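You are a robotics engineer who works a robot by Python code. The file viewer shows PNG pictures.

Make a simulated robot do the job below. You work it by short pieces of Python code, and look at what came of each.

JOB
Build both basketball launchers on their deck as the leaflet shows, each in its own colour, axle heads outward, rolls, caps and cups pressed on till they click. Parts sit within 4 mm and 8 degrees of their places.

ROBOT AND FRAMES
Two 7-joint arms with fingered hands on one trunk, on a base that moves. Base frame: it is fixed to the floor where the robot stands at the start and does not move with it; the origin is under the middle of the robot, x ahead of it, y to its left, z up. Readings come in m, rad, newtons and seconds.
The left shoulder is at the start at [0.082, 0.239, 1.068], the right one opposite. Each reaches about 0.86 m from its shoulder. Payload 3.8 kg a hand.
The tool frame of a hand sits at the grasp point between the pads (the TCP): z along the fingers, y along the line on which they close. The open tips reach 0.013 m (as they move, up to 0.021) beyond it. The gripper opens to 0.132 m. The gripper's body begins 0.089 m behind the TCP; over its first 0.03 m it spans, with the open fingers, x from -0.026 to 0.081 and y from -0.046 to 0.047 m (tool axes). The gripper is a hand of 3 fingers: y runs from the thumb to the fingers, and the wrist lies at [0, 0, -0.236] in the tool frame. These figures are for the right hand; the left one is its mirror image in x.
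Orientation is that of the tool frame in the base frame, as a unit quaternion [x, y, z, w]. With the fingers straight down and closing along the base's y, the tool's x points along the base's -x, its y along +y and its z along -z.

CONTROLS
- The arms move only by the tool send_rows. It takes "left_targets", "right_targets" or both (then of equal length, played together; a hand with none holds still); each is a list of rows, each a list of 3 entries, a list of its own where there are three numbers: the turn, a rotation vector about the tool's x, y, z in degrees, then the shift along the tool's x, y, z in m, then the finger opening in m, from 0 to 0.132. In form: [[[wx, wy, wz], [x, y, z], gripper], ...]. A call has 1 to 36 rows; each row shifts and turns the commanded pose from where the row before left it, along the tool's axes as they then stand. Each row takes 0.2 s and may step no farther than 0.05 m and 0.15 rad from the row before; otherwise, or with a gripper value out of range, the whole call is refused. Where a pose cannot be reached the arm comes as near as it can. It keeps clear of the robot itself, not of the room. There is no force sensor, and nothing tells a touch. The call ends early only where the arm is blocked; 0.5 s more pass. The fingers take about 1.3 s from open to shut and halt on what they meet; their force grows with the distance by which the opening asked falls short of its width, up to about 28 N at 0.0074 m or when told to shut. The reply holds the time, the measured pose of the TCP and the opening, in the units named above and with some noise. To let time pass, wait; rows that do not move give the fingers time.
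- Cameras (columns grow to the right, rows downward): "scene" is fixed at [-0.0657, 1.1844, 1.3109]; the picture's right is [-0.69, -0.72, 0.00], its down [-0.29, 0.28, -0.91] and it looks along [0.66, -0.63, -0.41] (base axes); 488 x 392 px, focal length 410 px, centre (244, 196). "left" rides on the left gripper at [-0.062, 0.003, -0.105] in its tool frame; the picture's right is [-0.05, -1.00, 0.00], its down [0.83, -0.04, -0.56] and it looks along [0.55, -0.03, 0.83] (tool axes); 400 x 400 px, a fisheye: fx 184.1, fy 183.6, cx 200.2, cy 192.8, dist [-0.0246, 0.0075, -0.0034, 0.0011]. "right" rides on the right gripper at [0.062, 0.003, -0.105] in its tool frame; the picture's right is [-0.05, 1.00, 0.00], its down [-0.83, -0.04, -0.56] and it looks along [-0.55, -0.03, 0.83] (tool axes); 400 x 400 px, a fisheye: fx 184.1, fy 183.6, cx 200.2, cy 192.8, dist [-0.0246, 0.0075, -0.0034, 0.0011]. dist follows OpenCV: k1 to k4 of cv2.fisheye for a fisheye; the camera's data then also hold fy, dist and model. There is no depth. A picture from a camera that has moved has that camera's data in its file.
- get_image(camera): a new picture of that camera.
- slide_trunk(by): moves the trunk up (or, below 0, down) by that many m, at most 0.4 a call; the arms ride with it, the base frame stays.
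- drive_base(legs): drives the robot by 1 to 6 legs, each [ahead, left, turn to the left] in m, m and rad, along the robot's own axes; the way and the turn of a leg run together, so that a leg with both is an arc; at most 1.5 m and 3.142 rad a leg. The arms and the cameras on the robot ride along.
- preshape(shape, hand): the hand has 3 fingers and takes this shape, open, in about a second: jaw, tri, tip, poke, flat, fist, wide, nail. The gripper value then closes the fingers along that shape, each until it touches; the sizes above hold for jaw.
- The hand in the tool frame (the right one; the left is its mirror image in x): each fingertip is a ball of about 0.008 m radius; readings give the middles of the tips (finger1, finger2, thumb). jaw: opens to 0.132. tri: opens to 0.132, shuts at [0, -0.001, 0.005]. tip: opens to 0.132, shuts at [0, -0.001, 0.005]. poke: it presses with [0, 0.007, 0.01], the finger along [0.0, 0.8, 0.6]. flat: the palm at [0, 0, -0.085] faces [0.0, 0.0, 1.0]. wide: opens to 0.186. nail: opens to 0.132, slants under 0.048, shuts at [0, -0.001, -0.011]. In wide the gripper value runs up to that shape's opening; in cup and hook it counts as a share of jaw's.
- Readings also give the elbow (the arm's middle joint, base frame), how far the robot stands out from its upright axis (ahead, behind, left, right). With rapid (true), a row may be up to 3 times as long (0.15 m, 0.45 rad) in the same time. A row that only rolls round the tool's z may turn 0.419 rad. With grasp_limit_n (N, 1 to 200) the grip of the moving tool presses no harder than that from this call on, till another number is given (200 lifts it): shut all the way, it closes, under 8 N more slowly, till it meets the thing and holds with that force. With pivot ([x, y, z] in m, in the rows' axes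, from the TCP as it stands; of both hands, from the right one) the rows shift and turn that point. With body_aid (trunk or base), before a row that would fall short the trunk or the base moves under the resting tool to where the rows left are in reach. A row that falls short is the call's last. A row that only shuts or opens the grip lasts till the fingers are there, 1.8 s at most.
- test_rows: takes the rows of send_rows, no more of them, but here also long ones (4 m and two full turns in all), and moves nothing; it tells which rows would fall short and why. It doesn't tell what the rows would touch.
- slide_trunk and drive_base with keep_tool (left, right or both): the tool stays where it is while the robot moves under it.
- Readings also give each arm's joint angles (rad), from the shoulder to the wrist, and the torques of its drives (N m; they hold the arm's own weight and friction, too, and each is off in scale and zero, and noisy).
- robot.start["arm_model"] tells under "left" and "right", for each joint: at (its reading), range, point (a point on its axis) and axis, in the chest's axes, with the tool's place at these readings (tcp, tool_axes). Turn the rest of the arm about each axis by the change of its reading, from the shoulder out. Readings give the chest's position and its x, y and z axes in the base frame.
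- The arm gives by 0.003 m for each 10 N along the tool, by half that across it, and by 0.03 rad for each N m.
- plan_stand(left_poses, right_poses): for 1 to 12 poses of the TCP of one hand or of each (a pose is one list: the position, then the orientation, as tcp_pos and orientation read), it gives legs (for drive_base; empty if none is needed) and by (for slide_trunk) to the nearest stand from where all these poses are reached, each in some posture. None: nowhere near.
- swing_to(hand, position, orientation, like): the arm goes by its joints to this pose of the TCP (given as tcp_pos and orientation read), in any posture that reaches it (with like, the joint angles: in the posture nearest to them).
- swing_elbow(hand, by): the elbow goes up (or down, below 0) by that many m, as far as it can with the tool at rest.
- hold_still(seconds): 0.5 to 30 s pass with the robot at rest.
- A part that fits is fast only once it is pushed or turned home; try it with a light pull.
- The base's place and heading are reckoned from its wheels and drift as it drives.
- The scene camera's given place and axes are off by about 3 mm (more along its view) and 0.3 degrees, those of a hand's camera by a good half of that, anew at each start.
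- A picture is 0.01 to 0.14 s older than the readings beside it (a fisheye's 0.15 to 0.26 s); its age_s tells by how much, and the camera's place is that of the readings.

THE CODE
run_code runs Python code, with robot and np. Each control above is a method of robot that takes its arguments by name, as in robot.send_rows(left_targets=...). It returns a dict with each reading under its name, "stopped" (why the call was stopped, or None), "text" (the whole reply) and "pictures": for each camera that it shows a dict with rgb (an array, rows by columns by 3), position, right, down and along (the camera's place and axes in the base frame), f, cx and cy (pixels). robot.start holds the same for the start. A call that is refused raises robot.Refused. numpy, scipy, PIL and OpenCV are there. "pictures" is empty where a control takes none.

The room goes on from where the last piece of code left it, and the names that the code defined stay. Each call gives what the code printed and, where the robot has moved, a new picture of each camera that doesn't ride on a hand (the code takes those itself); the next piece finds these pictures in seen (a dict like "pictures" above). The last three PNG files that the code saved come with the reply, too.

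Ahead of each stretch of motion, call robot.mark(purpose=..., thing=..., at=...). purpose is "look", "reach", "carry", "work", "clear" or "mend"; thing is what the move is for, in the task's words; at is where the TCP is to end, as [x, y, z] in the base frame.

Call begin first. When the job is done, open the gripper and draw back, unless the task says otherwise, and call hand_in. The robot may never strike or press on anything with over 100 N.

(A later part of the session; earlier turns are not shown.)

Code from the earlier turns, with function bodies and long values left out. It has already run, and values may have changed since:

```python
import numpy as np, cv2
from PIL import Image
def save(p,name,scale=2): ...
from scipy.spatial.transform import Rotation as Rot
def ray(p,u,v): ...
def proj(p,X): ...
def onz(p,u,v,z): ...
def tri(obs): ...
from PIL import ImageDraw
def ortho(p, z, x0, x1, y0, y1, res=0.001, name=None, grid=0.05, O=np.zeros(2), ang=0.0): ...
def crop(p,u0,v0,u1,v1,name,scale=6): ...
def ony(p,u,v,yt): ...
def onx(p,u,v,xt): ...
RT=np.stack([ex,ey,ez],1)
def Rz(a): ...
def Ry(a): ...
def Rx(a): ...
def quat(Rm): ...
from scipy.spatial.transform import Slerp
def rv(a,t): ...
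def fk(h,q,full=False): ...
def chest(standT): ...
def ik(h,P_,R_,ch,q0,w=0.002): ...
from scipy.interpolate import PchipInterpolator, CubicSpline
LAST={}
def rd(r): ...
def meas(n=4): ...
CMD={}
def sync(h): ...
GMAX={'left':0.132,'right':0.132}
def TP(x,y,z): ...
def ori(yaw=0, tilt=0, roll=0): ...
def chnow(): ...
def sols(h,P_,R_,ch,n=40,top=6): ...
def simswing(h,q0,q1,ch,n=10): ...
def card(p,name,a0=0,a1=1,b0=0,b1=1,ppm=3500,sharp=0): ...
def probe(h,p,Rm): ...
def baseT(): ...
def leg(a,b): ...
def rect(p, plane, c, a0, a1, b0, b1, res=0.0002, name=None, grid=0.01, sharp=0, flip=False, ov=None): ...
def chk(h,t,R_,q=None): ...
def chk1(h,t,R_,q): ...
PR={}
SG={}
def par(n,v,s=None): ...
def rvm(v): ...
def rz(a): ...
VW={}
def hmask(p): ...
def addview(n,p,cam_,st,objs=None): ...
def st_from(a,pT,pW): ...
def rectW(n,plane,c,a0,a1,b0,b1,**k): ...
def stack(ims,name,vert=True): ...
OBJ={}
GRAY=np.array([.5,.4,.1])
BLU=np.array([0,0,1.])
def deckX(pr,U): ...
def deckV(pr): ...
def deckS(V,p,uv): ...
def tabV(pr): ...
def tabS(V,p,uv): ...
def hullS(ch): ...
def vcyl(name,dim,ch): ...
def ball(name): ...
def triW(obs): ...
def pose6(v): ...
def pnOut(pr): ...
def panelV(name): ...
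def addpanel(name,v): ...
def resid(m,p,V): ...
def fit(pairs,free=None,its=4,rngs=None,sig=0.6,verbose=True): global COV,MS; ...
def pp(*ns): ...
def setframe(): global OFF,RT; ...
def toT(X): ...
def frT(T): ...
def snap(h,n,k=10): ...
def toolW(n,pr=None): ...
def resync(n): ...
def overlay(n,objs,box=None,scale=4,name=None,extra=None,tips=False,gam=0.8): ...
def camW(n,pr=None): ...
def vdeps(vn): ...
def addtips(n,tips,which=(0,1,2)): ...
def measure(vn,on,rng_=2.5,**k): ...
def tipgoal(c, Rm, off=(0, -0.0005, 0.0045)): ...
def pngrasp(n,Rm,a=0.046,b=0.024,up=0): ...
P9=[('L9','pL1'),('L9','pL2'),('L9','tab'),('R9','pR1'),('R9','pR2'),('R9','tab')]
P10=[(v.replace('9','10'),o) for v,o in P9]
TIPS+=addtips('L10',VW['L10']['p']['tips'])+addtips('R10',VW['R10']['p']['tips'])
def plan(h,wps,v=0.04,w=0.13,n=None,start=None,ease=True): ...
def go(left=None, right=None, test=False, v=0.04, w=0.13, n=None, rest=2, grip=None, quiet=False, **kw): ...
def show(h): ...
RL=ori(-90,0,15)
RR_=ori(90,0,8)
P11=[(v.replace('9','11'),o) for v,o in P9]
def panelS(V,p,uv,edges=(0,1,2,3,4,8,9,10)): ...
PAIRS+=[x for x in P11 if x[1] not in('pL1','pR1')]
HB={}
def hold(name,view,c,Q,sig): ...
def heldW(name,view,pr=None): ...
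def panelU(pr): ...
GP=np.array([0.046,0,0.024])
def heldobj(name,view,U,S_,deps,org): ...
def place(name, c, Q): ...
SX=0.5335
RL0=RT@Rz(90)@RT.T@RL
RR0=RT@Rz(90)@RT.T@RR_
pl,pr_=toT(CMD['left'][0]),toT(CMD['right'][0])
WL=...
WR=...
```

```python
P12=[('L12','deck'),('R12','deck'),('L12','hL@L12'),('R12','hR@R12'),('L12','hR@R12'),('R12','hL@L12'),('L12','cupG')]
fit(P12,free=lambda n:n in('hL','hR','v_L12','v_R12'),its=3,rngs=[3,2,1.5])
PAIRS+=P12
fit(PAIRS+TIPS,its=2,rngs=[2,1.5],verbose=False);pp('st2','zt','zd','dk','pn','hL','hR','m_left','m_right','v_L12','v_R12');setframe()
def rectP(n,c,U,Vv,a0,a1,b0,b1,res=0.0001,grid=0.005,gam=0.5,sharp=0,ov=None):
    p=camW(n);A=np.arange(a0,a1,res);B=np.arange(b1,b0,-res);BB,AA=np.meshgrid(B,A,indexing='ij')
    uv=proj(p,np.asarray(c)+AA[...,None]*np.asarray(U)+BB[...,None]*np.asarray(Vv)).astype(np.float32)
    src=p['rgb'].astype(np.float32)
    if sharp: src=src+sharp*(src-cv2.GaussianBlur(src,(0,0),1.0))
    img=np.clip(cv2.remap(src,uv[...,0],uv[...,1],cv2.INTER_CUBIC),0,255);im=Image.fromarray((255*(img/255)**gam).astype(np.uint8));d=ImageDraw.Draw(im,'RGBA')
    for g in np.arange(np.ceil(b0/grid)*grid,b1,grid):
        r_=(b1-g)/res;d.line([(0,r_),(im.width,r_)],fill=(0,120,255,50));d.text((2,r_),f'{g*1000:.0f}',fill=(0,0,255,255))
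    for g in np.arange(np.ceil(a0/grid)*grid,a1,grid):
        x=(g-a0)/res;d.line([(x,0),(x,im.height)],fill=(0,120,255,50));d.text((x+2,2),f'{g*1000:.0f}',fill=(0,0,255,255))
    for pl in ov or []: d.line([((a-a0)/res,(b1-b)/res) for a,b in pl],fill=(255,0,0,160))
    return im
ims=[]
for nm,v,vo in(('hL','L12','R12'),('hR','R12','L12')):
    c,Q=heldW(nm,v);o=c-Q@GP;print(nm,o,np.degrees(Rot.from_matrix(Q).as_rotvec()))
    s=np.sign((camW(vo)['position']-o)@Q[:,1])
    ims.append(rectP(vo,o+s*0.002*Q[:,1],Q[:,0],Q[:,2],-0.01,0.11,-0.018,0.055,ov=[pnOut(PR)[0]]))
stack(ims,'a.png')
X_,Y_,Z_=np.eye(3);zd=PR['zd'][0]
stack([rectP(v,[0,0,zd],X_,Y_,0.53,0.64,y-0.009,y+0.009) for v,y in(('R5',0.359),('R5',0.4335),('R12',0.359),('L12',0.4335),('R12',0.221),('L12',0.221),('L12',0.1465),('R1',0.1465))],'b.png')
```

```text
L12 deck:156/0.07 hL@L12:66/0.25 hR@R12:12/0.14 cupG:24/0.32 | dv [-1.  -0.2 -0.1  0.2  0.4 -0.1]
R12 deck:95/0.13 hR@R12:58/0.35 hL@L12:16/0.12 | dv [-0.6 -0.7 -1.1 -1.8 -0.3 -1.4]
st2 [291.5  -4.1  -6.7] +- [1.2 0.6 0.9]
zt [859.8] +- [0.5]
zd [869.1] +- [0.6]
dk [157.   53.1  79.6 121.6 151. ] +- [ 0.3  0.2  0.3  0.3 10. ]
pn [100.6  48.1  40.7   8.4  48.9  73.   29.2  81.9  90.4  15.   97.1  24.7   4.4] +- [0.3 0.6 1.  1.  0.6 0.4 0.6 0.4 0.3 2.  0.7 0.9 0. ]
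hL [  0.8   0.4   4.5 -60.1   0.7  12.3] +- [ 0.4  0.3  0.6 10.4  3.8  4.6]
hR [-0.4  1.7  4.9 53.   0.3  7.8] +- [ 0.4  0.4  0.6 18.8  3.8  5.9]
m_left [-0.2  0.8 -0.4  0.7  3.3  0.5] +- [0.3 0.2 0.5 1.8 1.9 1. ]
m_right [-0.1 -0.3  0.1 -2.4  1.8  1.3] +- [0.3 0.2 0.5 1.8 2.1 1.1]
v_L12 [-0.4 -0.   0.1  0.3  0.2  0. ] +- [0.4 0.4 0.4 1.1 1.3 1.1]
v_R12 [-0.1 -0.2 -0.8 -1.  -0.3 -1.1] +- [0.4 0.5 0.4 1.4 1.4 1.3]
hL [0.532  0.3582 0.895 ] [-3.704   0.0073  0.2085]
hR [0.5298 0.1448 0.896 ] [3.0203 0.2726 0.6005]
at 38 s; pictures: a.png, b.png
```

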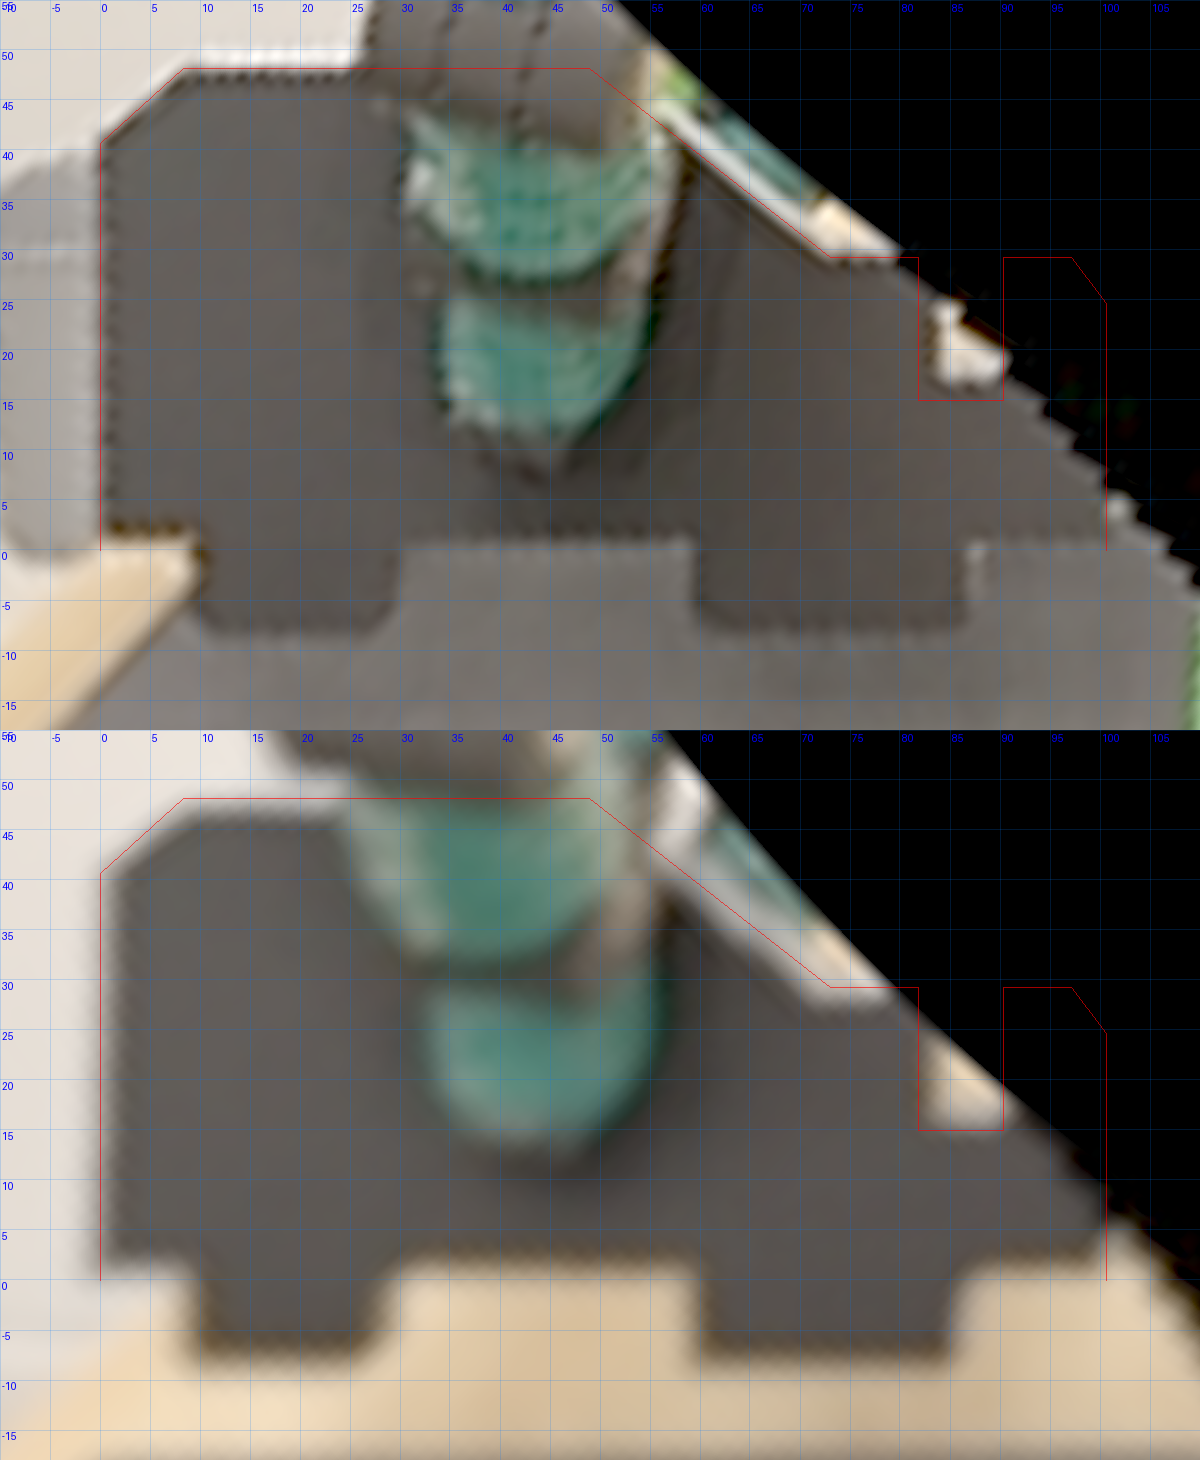

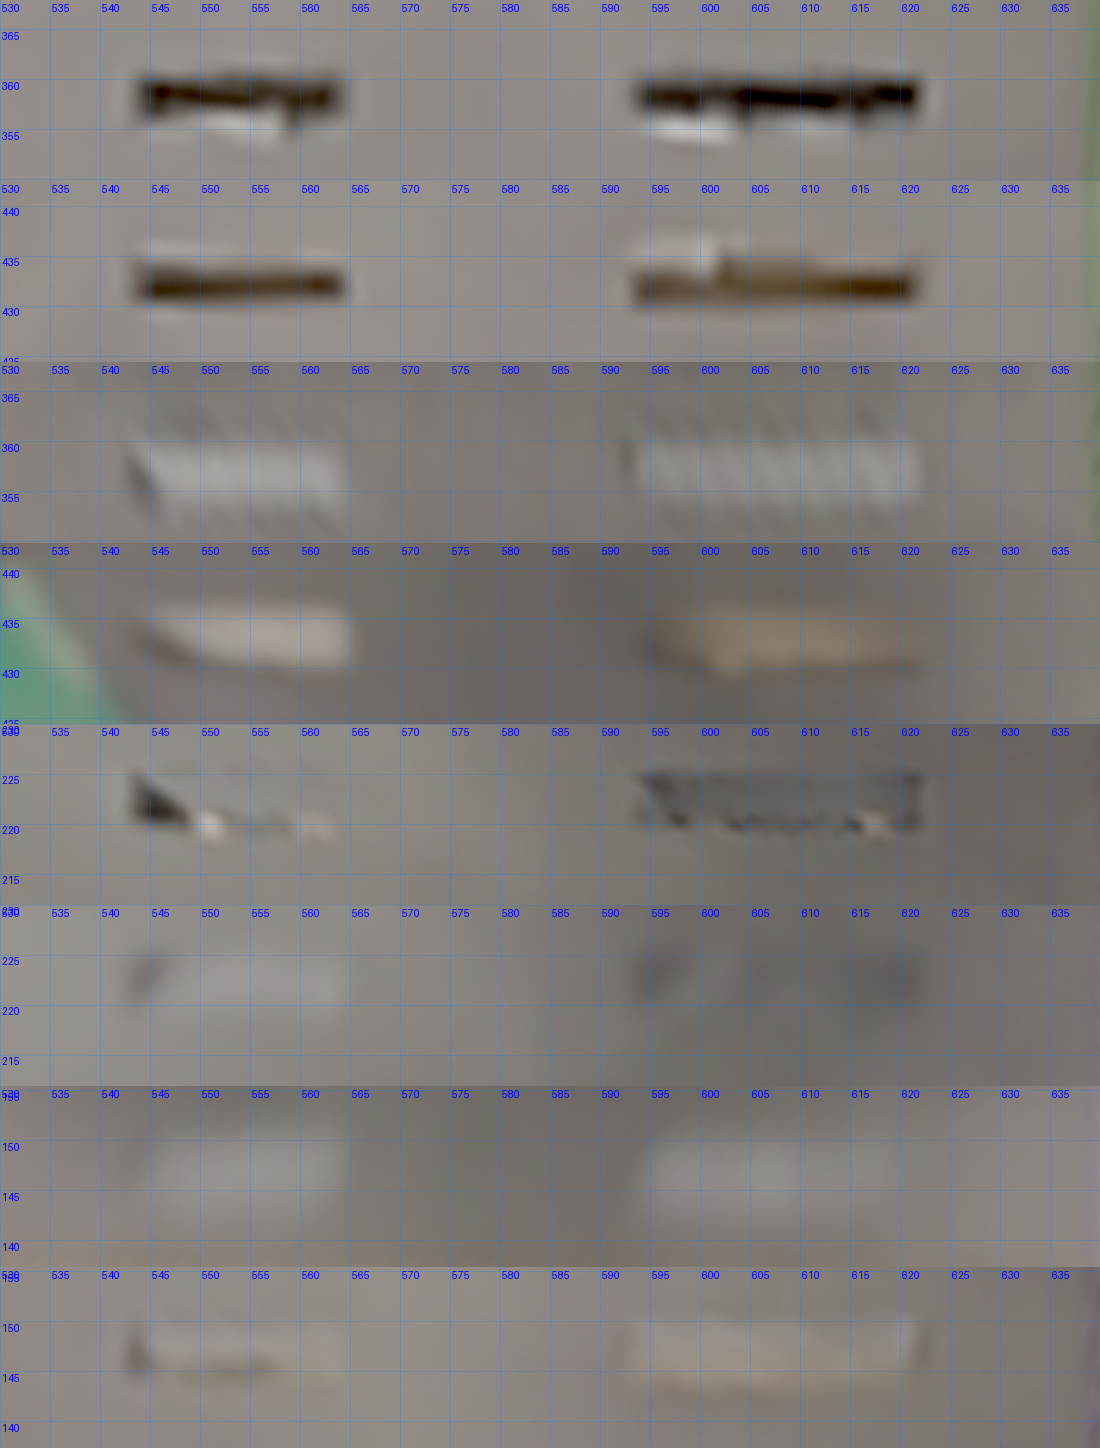

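```python
par('tb',[0.0095,0.0293,0.0593,0.0866,0.001,-0.0083],0.002)
_pU=panelU
def panelU(pr):
    a0,a1,a2,a3,bs,bt=pr['tb'];t=pr['pn'][12];Ln=pr['pn'][0]
    E=np.array([[a0,bs],[a0,bt+.002],[a0+.003,bt],[a1-.003,bt],[a1,bt+.002],[a1,bs],[a2,bs],[a2,bt+.002],[a2+.003,bt],[a3-.003,bt],[a3,bt+.002],[a3,bs],[Ln,bs],[(a0+a1)/2,0.0],[(a2+a3)/2,0.0],[.045,.02]])
    U=_pU(pr);U[[11,23],2]=bs
    return np.vstack([U]+[np.c_[E[:,0],np.full(16,s*t/2),E[:,1]] for s in(1,-1)])
def panelS2(V,p,uv):
    out=panelS(V[:48],p,uv[:48]);nrm=V[0]-V[12];nrm/=np.linalg.norm(nrm);vd=p['position']-V[63];vd/=np.linalg.norm(vd)
    if abs(vd@nrm)>0.6:
        o=48 if vd@nrm>0 else 64
        out+=[(o+i,o+j,o+k_,GRAY*1.5) for i,j,k_ in[(0,1,13),(2,3,13),(4,5,13),(5,6,15),(6,7,14),(8,9,14),(10,11,14),(11,12,15)]]
    return out
for nm,v in(('hL','L12'),('hR','R12')): heldobj(nm,v,panelU,panelS2,['pn','tb'],GP)
fit(PAIRS+TIPS,its=2,rngs=[2,1.5],verbose=False);pp('st2','zt','zd','pn','tb','hL','hR','v_L12','v_R12');setframe()
resync('L12');resync('R12')
YS=dict(Gi=0.3574,Go=0.433,Pi=0.2226,Po=0.147)
def seat(slot,up=0):
    tb=PR['tb'];return np.array([0.5807-tb[:4].mean(),YS[slot],PR['zd'][0]-tb[4]+up])
print(seat('Gi'))
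UP=PR['tb'][4]-PR['tb'][5]+0.003
WL=[place('hL',seat('Gi',UP)+GP,np.eye(3))+(None,0.006)];WR=[place('hR',seat('Po',UP)+GP,np.eye(3))+(None,0.006)]
robot.mark(purpose='carry',thing='side panels',at=WL[-1][0].tolist())
go(left=WL,right=WR)
def look_panels(k,sl,sr,nl='hL',nr='hR',extra=[]):
    snap('left','L%d'%k);snap('right','R%d'%k);l,r_='L%d'%k,'R%d'%k
    a=heldobj(nl,l,panelU,panelS2,['pn','tb'],GP);b=heldobj(nr,r_,panelU,panelS2,['pn','tb'],GP)
    Pk=[(l,'deck'),(r_,'deck'),(l,a),(r_,b),(l,b),(r_,a)]+extra
    fit(Pk,free=lambda n:n in('v_'+l,'v_'+r_),its=2,rngs=[3,2],verbose=False)
    fit(Pk,free=lambda n:n in(nl,nr,'v_'+l,'v_'+r_),its=3,rngs=[2.5,2,1.5]);pp(nl,nr)
    for nm,v,s in((nl,l,sl),(nr,r_,sr)):
        c,Q=heldW(nm,v);o=c-Q@GP;tb=PR['tb'];T1=np.array([tb[:2].mean(),0,tb[5]]);T2=np.array([tb[2:4].mean(),0,tb[5]])
        print(nm,'tab1 err',np.round((o+Q@T1-seat(s)-T1)*1000,1),'tab2 err',np.round((o+Q@T2-seat(s)-T2)*1000,1),'rot',np.round(np.degrees(Rot.from_matrix(Q).as_rotvec()),2))
        resync(v)
    stack([overlay(l,['deck',a],(150,70,250,250),7),overlay(r_,['deck',b],(150,70,250,250),7)],'a.png',False)
    stack([overlay(l,['deck',b],(310,110,400,250),7,gam=0.55),overlay(r_,['deck',a],(0,110,90,250),7,gam=0.55)],'b.png',False)
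    return Pk
P13=look_panels(13,'Gi','Po')
```

```text
st2 [291.5  -4.1  -6.8] +- [1.2 0.6 0.9]
zt [859.7] +- [0.5]
zd [869.] +- [0.6]
pn [100.6  48.4  40.7   8.4  48.9  73.1  29.4  81.9  90.4  15.   97.2  24.7   4.4] +- [0.3 0.6 1.  1.  0.6 0.4 0.6 0.4 0.3 2.  0.6 1.  0. ]
tb [ 9.  29.8 58.9 86.4  0.8 -8.5] +- [0.7 0.7 0.6 0.6 0.6 0.6]
hL [  0.8   0.3   4.4 -63.    0.3  14.3] +- [ 0.4  0.3  0.6 10.2  3.6  4.4]
hR [-0.3  1.4  4.8 72.8  0.3  3.8] +- [ 0.4  0.4  0.6 15.2  3.6  5.2]
v_L12 [-0.4  0.   0.1  0.4  0.1 -0. ] +- [0.4 0.4 0.4 1.1 1.3 1.1]
v_R12 [-0.1 -0.2 -0.8 -1.1 -0.2 -1. ] +- [0.4 0.5 0.4 1.4 1.4 1.3]
resync left [580.1 359.5 923. ] d [-0.2  0.2 -0.3] [-0.25  0.14 -0.18]
resync right [577.1 145.7 924.6] d [-2.5 -0.1  1.2] [0.12 0.18 0.31]
[0.5347 0.3574 0.8682]
left t 39.6 at [584.2 356.3 909.7] err [ 1.6 -0.5  1.2] rot [-0.03 -0.12  0.19] grip 0.0016 
    q [2.26, 0.855, -1.536, 1.913, -1.042, 1.466, -0.089] tq [15.12, 2.88, 5.84, -1.56, 0.22, 0.0, -0.04] 
    tips [[-11.3, 7.0, 5.0], [12.5, 6.6, 5.2], [-0.1, -9.2, 2.9]]
right t 39.6 at [582.2 148.3 908.5] err [ 0.6 -0.4 -0.5] rot [-0.05 -0.01 -0.16] grip 0.0002 
    q [1.939, 1.239, -1.194, 2.203, -1.253, 1.676, -0.152] tq [12.85, 4.46, 4.85, -0.64, 0.15, -0.08, -0.07] 
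    tips [[11.9, 9.3, 5.8], [-12.1, 9.3, 4.3], [-0.1, -6.9, 4.0]]
L13 deck:129/0.12 hL@L13:63/0.19 hR@R13:26/0.23 | dv [-0.6  0.1  0.3 -0.7  0.3  0.3]
R13 deck:84/0.08 hR@R13:70/0.30 hL@L13:26/0.12 | dv [ 0.3  0.1 -0.2 -0.  -0.2  0.2]
hL [  0.8   0.5   4.4 -61.5   0.5  13. ] +- [0.2 0.2 0.4 9.3 3.6 4. ]
hR [-0.2  1.4  4.8 84.2 -0.4  4.8] +- [ 0.2  0.2  0.5 13.1  3.7  4.7]
hL tab1 err [ 0.1 -0.4 13.2] tab2 err [ 0.1 -0.3 13.3] rot [-0.01 -0.09  0.12]
resync left [582.6 356.3 909.4] d [-0.  -0.5  1. ] [-0.09 -0.1   0.2 ]
hR tab1 err [ 1.   0.4 11.2] tab2 err [ 1.   0.3 11.3] rot [ 0.62 -0.1  -0.06]
resync right [582.5 148.7 908.1] d [ 0.8 -0.  -0.9] [-0.03 -0.06 -0.12]
at 40 s; pictures: scene, a.png, b.png
```

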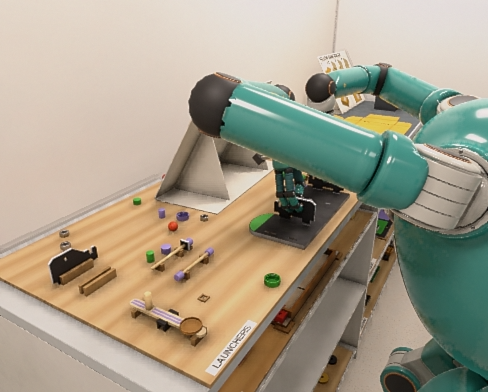

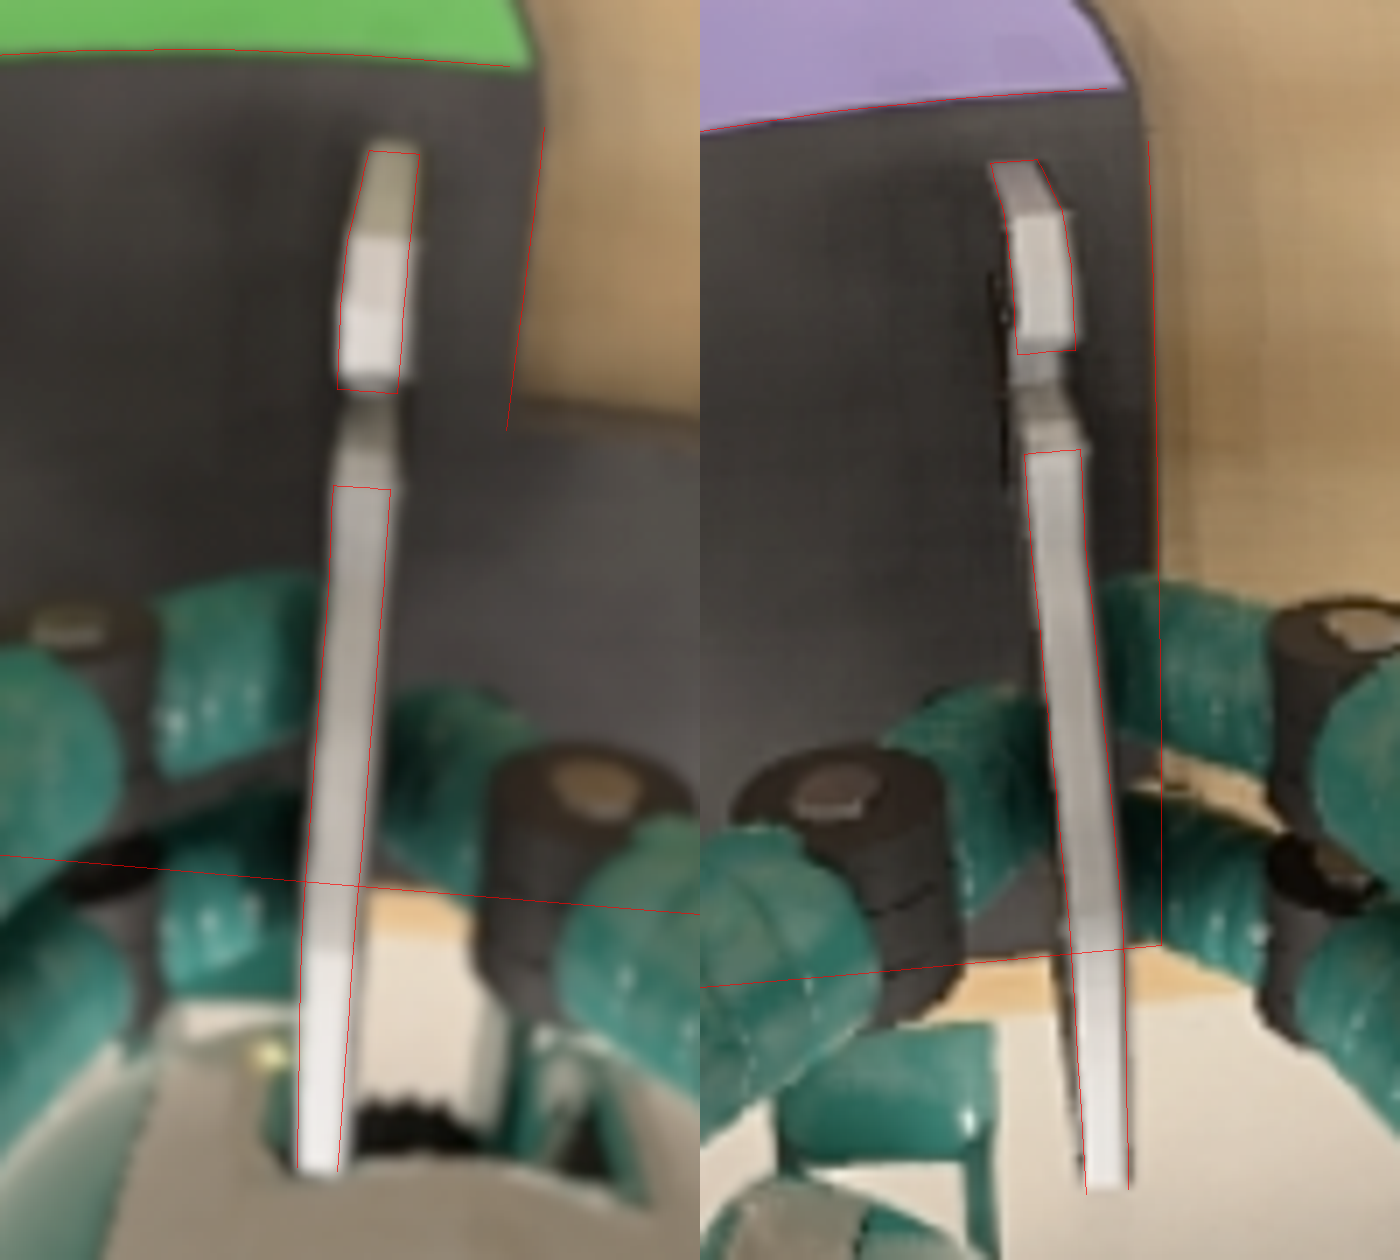

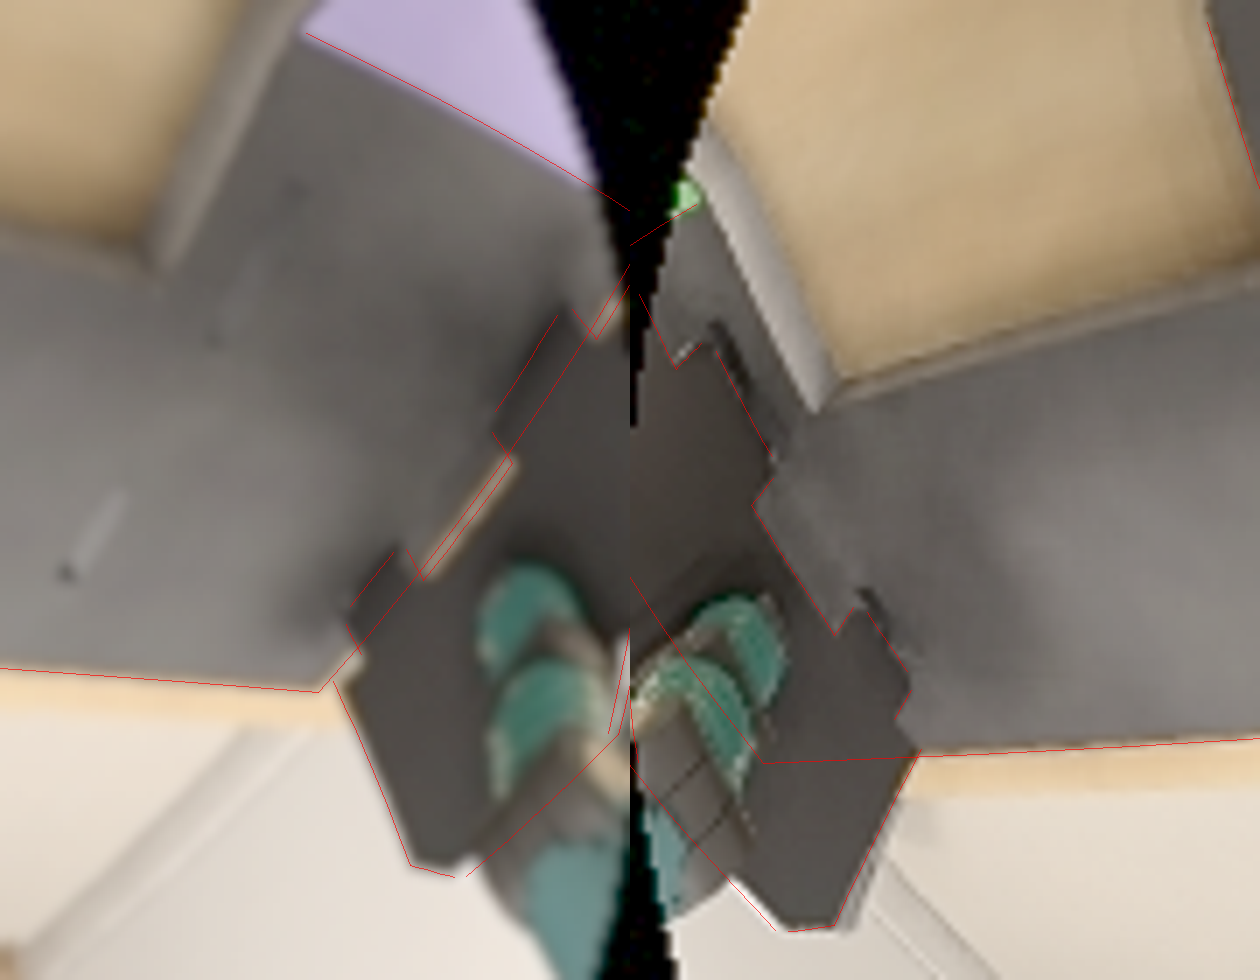

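```python
EG={'left':1.0,'right':1.0,'scene':1.0}
def _measure0(vn,on,rng_=2.5,step=2.5,thr=6):
    v=VW[vn];p=camW(vn);V=OBJ[on][1](PR);uv=proj(p,V)
    if ((V-p['position'])@p['along']).max()<0.01: return None
    I,J,Tt,Tg,N=[],[],[],[],[]
    ss=np.arange(-rng_-1.5,rng_+1.51,0.25);gm=EG[v['cam']]
    if v.get('gm')!=gm: v['lin']=(255*(v['img']/255)**gm).astype(np.float32);v['gm']=gm
    try: segs=OBJ[on][2](V,p,uv)
    except Exception as ex_: print('seg',on,ex_);return None
    H_,W_=v['mask'].shape
    for i,j,k_,ch in segs:
        Lp=np.linalg.norm(uv[i]-uv[j]);n=int(np.clip(Lp/step,1,40))
        if Lp<1e-3: continue
        t=(np.arange(n)+.5)/n
        if Lp>8: t=0.5+(t-.5)*(1-3/Lp)
        X=V[i]+np.outer(t,V[j]-V[i]);u=proj(p,X);tg=proj(p,X+1e-3*(V[j]-V[i]))-u
        nn=np.stack([-tg[:,1],tg[:,0]],1);nn/=np.linalg.norm(nn,axis=1)[:,None]+1e-12
        dk=V[k_]-V[i];e=(V[j]-V[i]);dk=dk-e*(dk@e)/(e@e)
        sg=np.sign(np.sum(nn*(u-proj(p,X+1e-3*dk)),1));nn*=sg[:,None]
        ok=(u[:,0]>5)&(u[:,0]<W_-6)&(u[:,1]>5)&(u[:,1]<H_-6)
        for a in np.where(ok)[0]:
            if v['mask'][int(round(u[a,1])),int(round(u[a,0]))]: continue
            tt=np.array([-nn[a,1],nn[a,0]]);offs=(-1,0,1) if Lp>8 else (0,)
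            pts=(u[a]+ss[None,:,None]*nn[a]+np.array(offs)[:,None,None]*tt).astype(np.float32)
            pr_=cv2.remap(v['img'],pts[...,0],pts[...,1],cv2.INTER_CUBIC).mean(0)@ch
            g=(pr_[6:]-pr_[:-6])/1.5;sc=ss[3:-3];b=np.argmax(g*np.exp(-(sc/(1.5*rng_))**2))
            if g[b]<thr: continue
            if gm!=1:
                pr_=cv2.remap(v['lin'],pts[...,0],pts[...,1],cv2.INTER_CUBIC).mean(0)@ch;g=(pr_[6:]-pr_[:-6])/1.5
            while 0<b<len(g)-1 and max(g[b-1],g[b+1])>g[b]: b+=1 if g[b+1]>g[b-1] else -1
            if b==0 or b==len(g)-1: continue
            s_=sc[b]+0.25*0.5*(g[b-1]-g[b+1])/(g[b-1]-2*g[b]+g[b+1]-1e-9)
            I.append(i);J.append(j);Tt.append(t[a]);Tg.append(u[a]+s_*nn[a]);N.append(nn[a])
    if len(I)<3: return None
    return dict(v=vn,o=on,I=np.array(I),J=np.array(J),t=np.array(Tt)[:,None],tg=np.array(Tg),n=np.array(N))
for gm in(1.0,1.6,2.2):
    EG.update(left=gm,right=gm)
    for v,o in(('L13','hL@L13'),('R13','hR@R13'),('L10','pL1'),('R10','pR1'),('L13','deck'),('R13','deck'),('L4','ball2'),('R5','ball1')):
        m=measure(v,o,2);r_=resid(m,camW(v),OBJ[o][1](PR))
        sel=m['n'][:,0]>0.7;sel2=m['n'][:,0]<-0.7
        print(gm,v,o,'right-facing %.2f'%np.median(r_[sel]),'left-facing %.2f'%np.median(r_[sel2]))
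```

```text
1.0 L13 hL@L13 right-facing -0.08 left-facing -0.03
1.0 R13 hR@R13 right-facing 0.64 left-facing 0.13
1.0 L10 pL1 right-facing 0.10 left-facing 0.15
1.0 R10 pR1 right-facing 0.16 left-facing 0.33
1.0 L13 deck right-facing 0.11 left-facing -0.04
1.0 R13 deck right-facing -0.01 left-facing 0.00
1.0 L4 ball2 right-facing -0.06 left-facing -0.13
1.0 R5 ball1 right-facing -0.18 left-facing -0.17
1.6 L13 hL@L13 right-facing 0.11 left-facing 0.26
1.6 R13 hR@R13 right-facing 0.77 left-facing 0.27
1.6 L10 pL1 right-facing 0.26 left-facing 0.47
1.6 R10 pR1 right-facing 0.34 left-facing 0.49
1.6 L13 deck right-facing -0.04 left-facing -0.25
1.6 R13 deck right-facing -0.18 left-facing -0.06
1.6 L4 ball2 right-facing -0.15 left-facing -0.21
1.6 R5 ball1 right-facing -0.32 left-facing -0.26
2.2 L13 hL@L13 right-facing 0.27 left-facing 0.42
2.2 R13 hR@R13 right-facing 0.86 left-facing 0.33
2.2 L10 pL1 right-facing 0.36 left-facing 0.65
2.2 R10 pR1 right-facing 0.46 left-facing 0.60
2.2 L13 deck right-facing -0.15 left-facing -0.45
2.2 R13 deck right-facing -0.29 left-facing -0.13
2.2 L4 ball2 right-facing -0.24 left-facing -0.22
2.2 R5 ball1 right-facing -0.44 left-facing -0.36
at 40 s; pictures: none, as the robot has not moved
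```

```python
PAIRS+=P13
for gm in(1.0,2.2):
    EG.update(left=gm,right=gm,scene=gm)
    fit(PAIRS+TIPS,its=3,rngs=[2,1.5,1.5],verbose=False)
    print(gm,{c:round(float(np.mean(np.minimum(np.abs(np.concatenate([m['r'] for m in MS if VW[m['v']]['cam']==c])),0.6))),3) for c in EG})
    pp('zt','zd','dk','pn','tb','hL','hR','dcap','droll','dcup','rball','m_left','m_right')
    for nm,v,s in(('hL','L13','Gi'),('hR','R13','Po')):
        c,Q=heldW(nm,v);o=c-Q@GP;tb=PR['tb'];T1=np.array([tb[:2].mean(),0,tb[5]]);T2=np.array([tb[2:4].mean(),0,tb[5]])
        print(nm,'tab1 err',np.round((o+Q@T1-seat(s)-T1)*1000,1),'tab2 err',np.round((o+Q@T2-seat(s)-T2)*1000,1),'rot',np.round(np.degrees(Rot.from_matrix(Q).as_rotvec()),2))
setframe()
```

```text
1.0 {'left': 0.214, 'right': 0.166, 'scene': 0.205}
zt [859.6] +- [0.5]
zd [868.7] +- [0.5]
dk [157.2  53.1  79.7 121.7 151. ] +- [ 0.3  0.2  0.3  0.3 10. ]
pn [100.5  48.5  40.8   8.6  48.9  73.   29.5  81.8  90.7  15.   97.1  24.6   4.4] +- [0.3 0.6 0.8 0.8 0.6 0.4 0.5 0.3 0.3 2.  0.6 0.9 0. ]
tb [ 9.  29.7 59.  86.4  0.8 -8.5] +- [0.5 0.5 0.4 0.6 0.5 0.5]
hL [  0.7   0.4   4.3 -65.8   1.6  14.8] +- [0.3 0.3 0.5 7.6 3.4 3.4]
hR [-0.2  1.4  4.9 84.7 -0.6  3.8] +- [ 0.3  0.3  0.5 10.1  3.5  3.8]
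dcap [ 9.5 13.4] +- [0.2 0.4]
droll [ 7.2 20.2] +- [0.1 0.4]
dcup [14.3 11.5] +- [0.1 0.4]
rball [11.3] +- [0.1]
m_left [-0.3  0.8 -0.1  1.4  3.5  0.6] +- [0.3 0.2 0.5 1.7 1.9 0.9]
m_right [-0.1 -0.3  0.2 -2.8  1.9  1.5] +- [0.3 0.2 0.5 1.8 2.  1.1]
hL tab1 err [ 0.3 -0.8 13.6] tab2 err [ 0.3 -0.6 13.6] rot [-0.25 -0.04  0.23]
hR tab1 err [ 1.1  0.4 11.5] tab2 err [ 1.1  0.3 11.6] rot [ 0.65 -0.12 -0.1 ]
2.2 {'left': 0.199, 'right': 0.175, 'scene': 0.24}
zt [859.3] +- [0.5]
zd [869.2] +- [0.5]
dk [157.3  52.8  80.1 122.1 151. ] +- [ 0.3  0.2  0.3  0.3 10. ]
pn [101.2  48.5  41.    8.8  49.2  73.4  29.6  82.2  91.9  15.   97.6  24.9   3.9] +- [0.3 0.5 0.8 0.8 0.5 0.4 0.5 0.3 0.3 2.  0.6 0.9 0. ]
tb [ 8.9 30.1 59.1 86.9  0.6 -8.8] +- [0.5 0.6 0.4 0.5 0.5 0.5]
hL [  0.7   0.3   4.  -62.1   2.   13.3] +- [0.3 0.3 0.5 7.1 3.4 3.2]
hR [-0.6  1.   5.2 95.2 -0.8 -3.1] +- [0.3 0.3 0.5 8.6 3.5 3.4]
dcap [10.  13.8] +- [0.2 0.4]
droll [ 8.2 19.8] +- [0.1 0.4]
dcup [15.6 13. ] +- [0.1 0.4]
rball [11.8] +- [0.1]
m_left [-0.1  1.1 -0.8  1.4  3.   0.6] +- [0.3 0.2 0.5 1.7 1.9 0.9]
m_right [-0.2 -0.1 -0.2 -1.6  1.5  2.2] +- [0.3 0.2 0.5 1.8 2.  1.1]
hL tab1 err [ 0.4 -0.7 13.2] tab2 err [ 0.4 -0.5 13.2] rot [-0.03 -0.02  0.18]
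hR tab1 err [ 1.   1.3 10.9] tab2 err [ 1.   0.9 11. ] rot [ 1.26 -0.14 -0.46]
at 40 s; pictures: none, as the robot has not moved
```

```python
import inspect as _i
src_chroma=lambda ch: abs(np.sum(ch))<0.2
_m1=_measure0
def _measure0(vn,on,rng_=2.5,**k):
    cam_=VW[vn]['cam'];g=EG[cam_]
    if on[:3] in('cap','rol','cup','tab','bal') or OBJ[on][2].__dict__.get('chroma'): EG[cam_]=1.0
    try: return _m1(vn,on,rng_,**k)
    finally: EG[cam_]=g
EG.update(left=2.2,right=1.3,scene=1.0)
fit(PAIRS+TIPS,its=3,rngs=[2,1.5,1.5],verbose=False);setframe()
pp('zt','zd','dk','pn','tb','hL','hR','dcap','droll','dcup','rball','m_left','m_right')
def taberr(nm,v,s):
    c,Q=heldW(nm,v);o=c-Q@GP;tb=PR['tb'];T1=np.array([tb[:2].mean(),0,tb[5]]);T2=np.array([tb[2:4].mean(),0,tb[5]])
    print(nm,'tab1 err',np.round((o+Q@T1-seat(s)-T1)*1000,1),'tab2 err',np.round((o+Q@T2-seat(s)-T2)*1000,1),'rot',np.round(np.degrees(Rot.from_matrix(Q).as_rotvec()),2))
taberr('hL','L13','Gi');taberr('hR','R13','Po')
for v,o in(('L13','hL@L13'),('R13','hR@R13')):
    m=measure(v,o,2);r_=resid(m,camW(v),OBJ[o][1](PR));print(np.median(r_[m['n'][:,0]>0.7]),np.median(r_[m['n'][:,0]<-0.7]))
zd=PR['zd'][0]
stack([rectP(v,[0,0,zd],X_,Y_,0.53,0.64,y-0.009,y+0.009) for v,y in(('R5',0.3574),('R5',0.433),('R12',0.3574),('L12',0.433),('L13',0.433),('R12',0.2226),('R13',0.2226),('L12',0.147),('R13',0.147))],'b.png')
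```

```text
zt [859.7] +- [0.5]
zd [868.8] +- [0.5]
dk [157.5  52.9  80.1 122.2 151. ] +- [ 0.3  0.2  0.3  0.3 10. ]
pn [101.2  48.5  40.9   8.7  49.3  73.3  29.6  82.3  92.1  15.   97.6  24.9   4. ] +- [0.3 0.6 0.8 0.8 0.6 0.4 0.5 0.3 0.3 2.  0.6 0.9 0. ]
tb [ 9.  30.  59.1 86.9  0.6 -8.8] +- [0.5 0.6 0.4 0.5 0.5 0.5]
hL [  0.9   0.5   3.9 -62.7   2.4  13.8] +- [0.3 0.3 0.5 7.2 3.3 3.2]
hR [ -0.6   0.9   5.3 101.2  -0.4  -4.2] +- [0.3 0.3 0.5 8.8 3.4 3.4]
dcap [ 9.5 13.4] +- [0.2 0.4]
droll [ 7.3 20.1] +- [0.1 0.4]
dcup [14.3 11.6] +- [0.1 0.4]
rball [11.3] +- [0.1]
m_left [-0.3  1.  -0.3  1.7  3.3  0.5] +- [0.3 0.2 0.5 1.7 1.9 0.9]
m_right [-0.1 -0.3 -0.1 -2.8  1.6  1.5] +- [0.3 0.2 0.5 1.8 2.  1.1]
hL tab1 err [ 0.7 -0.7 13.6] tab2 err [ 0.7 -0.5 13.6] rot [-0.07  0.    0.21]
hR tab1 err [ 1.2  1.3 11.1] tab2 err [ 1.2  0.8 11.2] rot [ 1.59 -0.13 -0.55]
0.06573263576280305 0.03144001062982558
0.1107215977930918 0.04533494525987322
at 40 s; pictures: b.png
```

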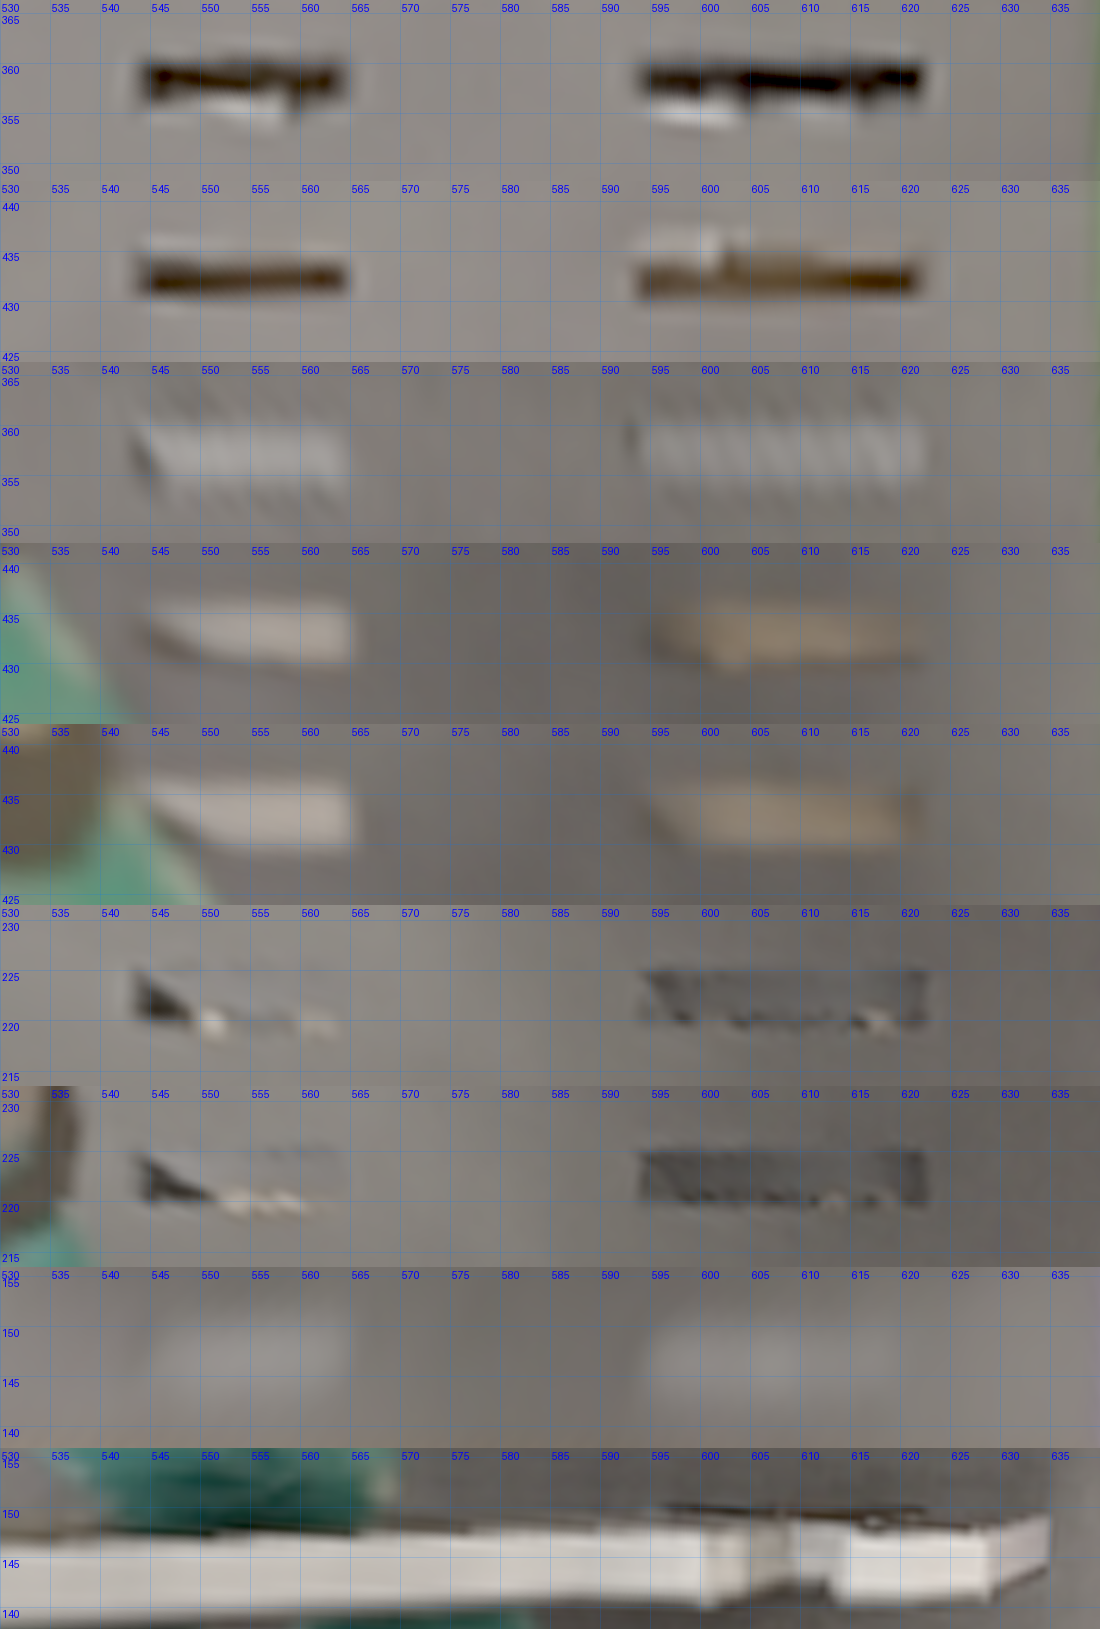

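```python
YS=dict(Gi=0.3575,Go=0.4332,Pi=0.2224,Po=0.1468)
def seat(slot,up=0):
    tb=PR['tb'];return np.array([0.581-tb[:4].mean(),YS[slot],PR['zd'][0]-tb[4]+up])
resync('L13');resync('R13')
def pw(nm,s,up,v=0.003): return place(nm,seat(s,up)+GP,np.eye(3))+(None,v)
robot.mark(purpose='work',thing='side panels',at=pw('hL','Gi',0)[0].tolist())
go(left=[pw('hL','Gi',0.0115,0.001),pw('hL','Gi',0.005)],right=[pw('hR','Po',0.011,0.001),pw('hR','Po',0.005)])
P14=look_panels(14,'Gi','Po')
```

```text
resync left [583.  356.2 909.3] d [ 0.2  0.  -0.1] [ 0.01 -0.01 -0.  ]
resync right [582.9 148.5 908.4] d [ 0.1 -0.1  0.3] [-0.01  0.   -0.01]
left t 41.3 at [581.8 357.8 899. ] err [-0.8  1.  -1.7] rot [-0.04  0.12 -0.13] grip 0.0016 
    q [2.262, 0.852, -1.56, 1.923, -1.051, 1.442, -0.096] tq [15.28, 2.67, 5.82, -1.59, 0.24, 0.05, 0.0] 
    tips [[-11.3, 7.0, 5.0], [12.5, 6.6, 5.2], [-0.1, -9.2, 2.9]]
right t 41.3 at [583.2 148.4 903.9] err [1.1 0.2 1.7] rot [ 0.1  -0.07 -0.12] grip 0.0002 
    q [1.944, 1.218, -1.21, 2.201, -1.267, 1.689, -0.141] tq [12.09, 4.42, 5.43, -0.55, 0.11, 0.0, -0.15] 
    tips [[11.9, 9.3, 5.8], [-12.1, 9.3, 4.3], [-0.1, -6.9, 4.0]]
L14 deck:112/0.15 hL@L14:62/0.12 hR@R14:23/0.18 | dv [ 0.7  0.2  0.   0.2 -0.3 -1.8]
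R14 deck:86/0.08 hR@R14:68/0.20 hL@L14:21/0.32 | dv [ 0.3  0.4  0.2 -0.4 -0.5 -1.1]
hL [  1.    0.5   4.5 -63.5  -0.2  14.3] +- [0.2 0.2 0.5 9.5 3.7 3.9]
hR [-0.5  1.3  4.2 80.4  0.6  2.4] +- [ 0.2  0.2  0.5 12.6  3.7  4.3]
hL tab1 err [-0.7  0.7  4.4] tab2 err [-0.7  0.5  4.4] rot [-0.12 -0.07 -0.25]
resync left [582.1 357.4 900.6] d [-0.5  0.6 -0.1] [-0.08  0.08 -0.28]
hR tab1 err [ 1.  -0.2  7.9] tab2 err [1.  0.1 7.9] rot [-1.11 -0.05  0.28]
resync right [582.7 149.1 904. ] d [0.7 0.8 1.8] [ 0.08 -0.13 -0.09]
at 41 s; pictures: scene, a.png, b.png
```

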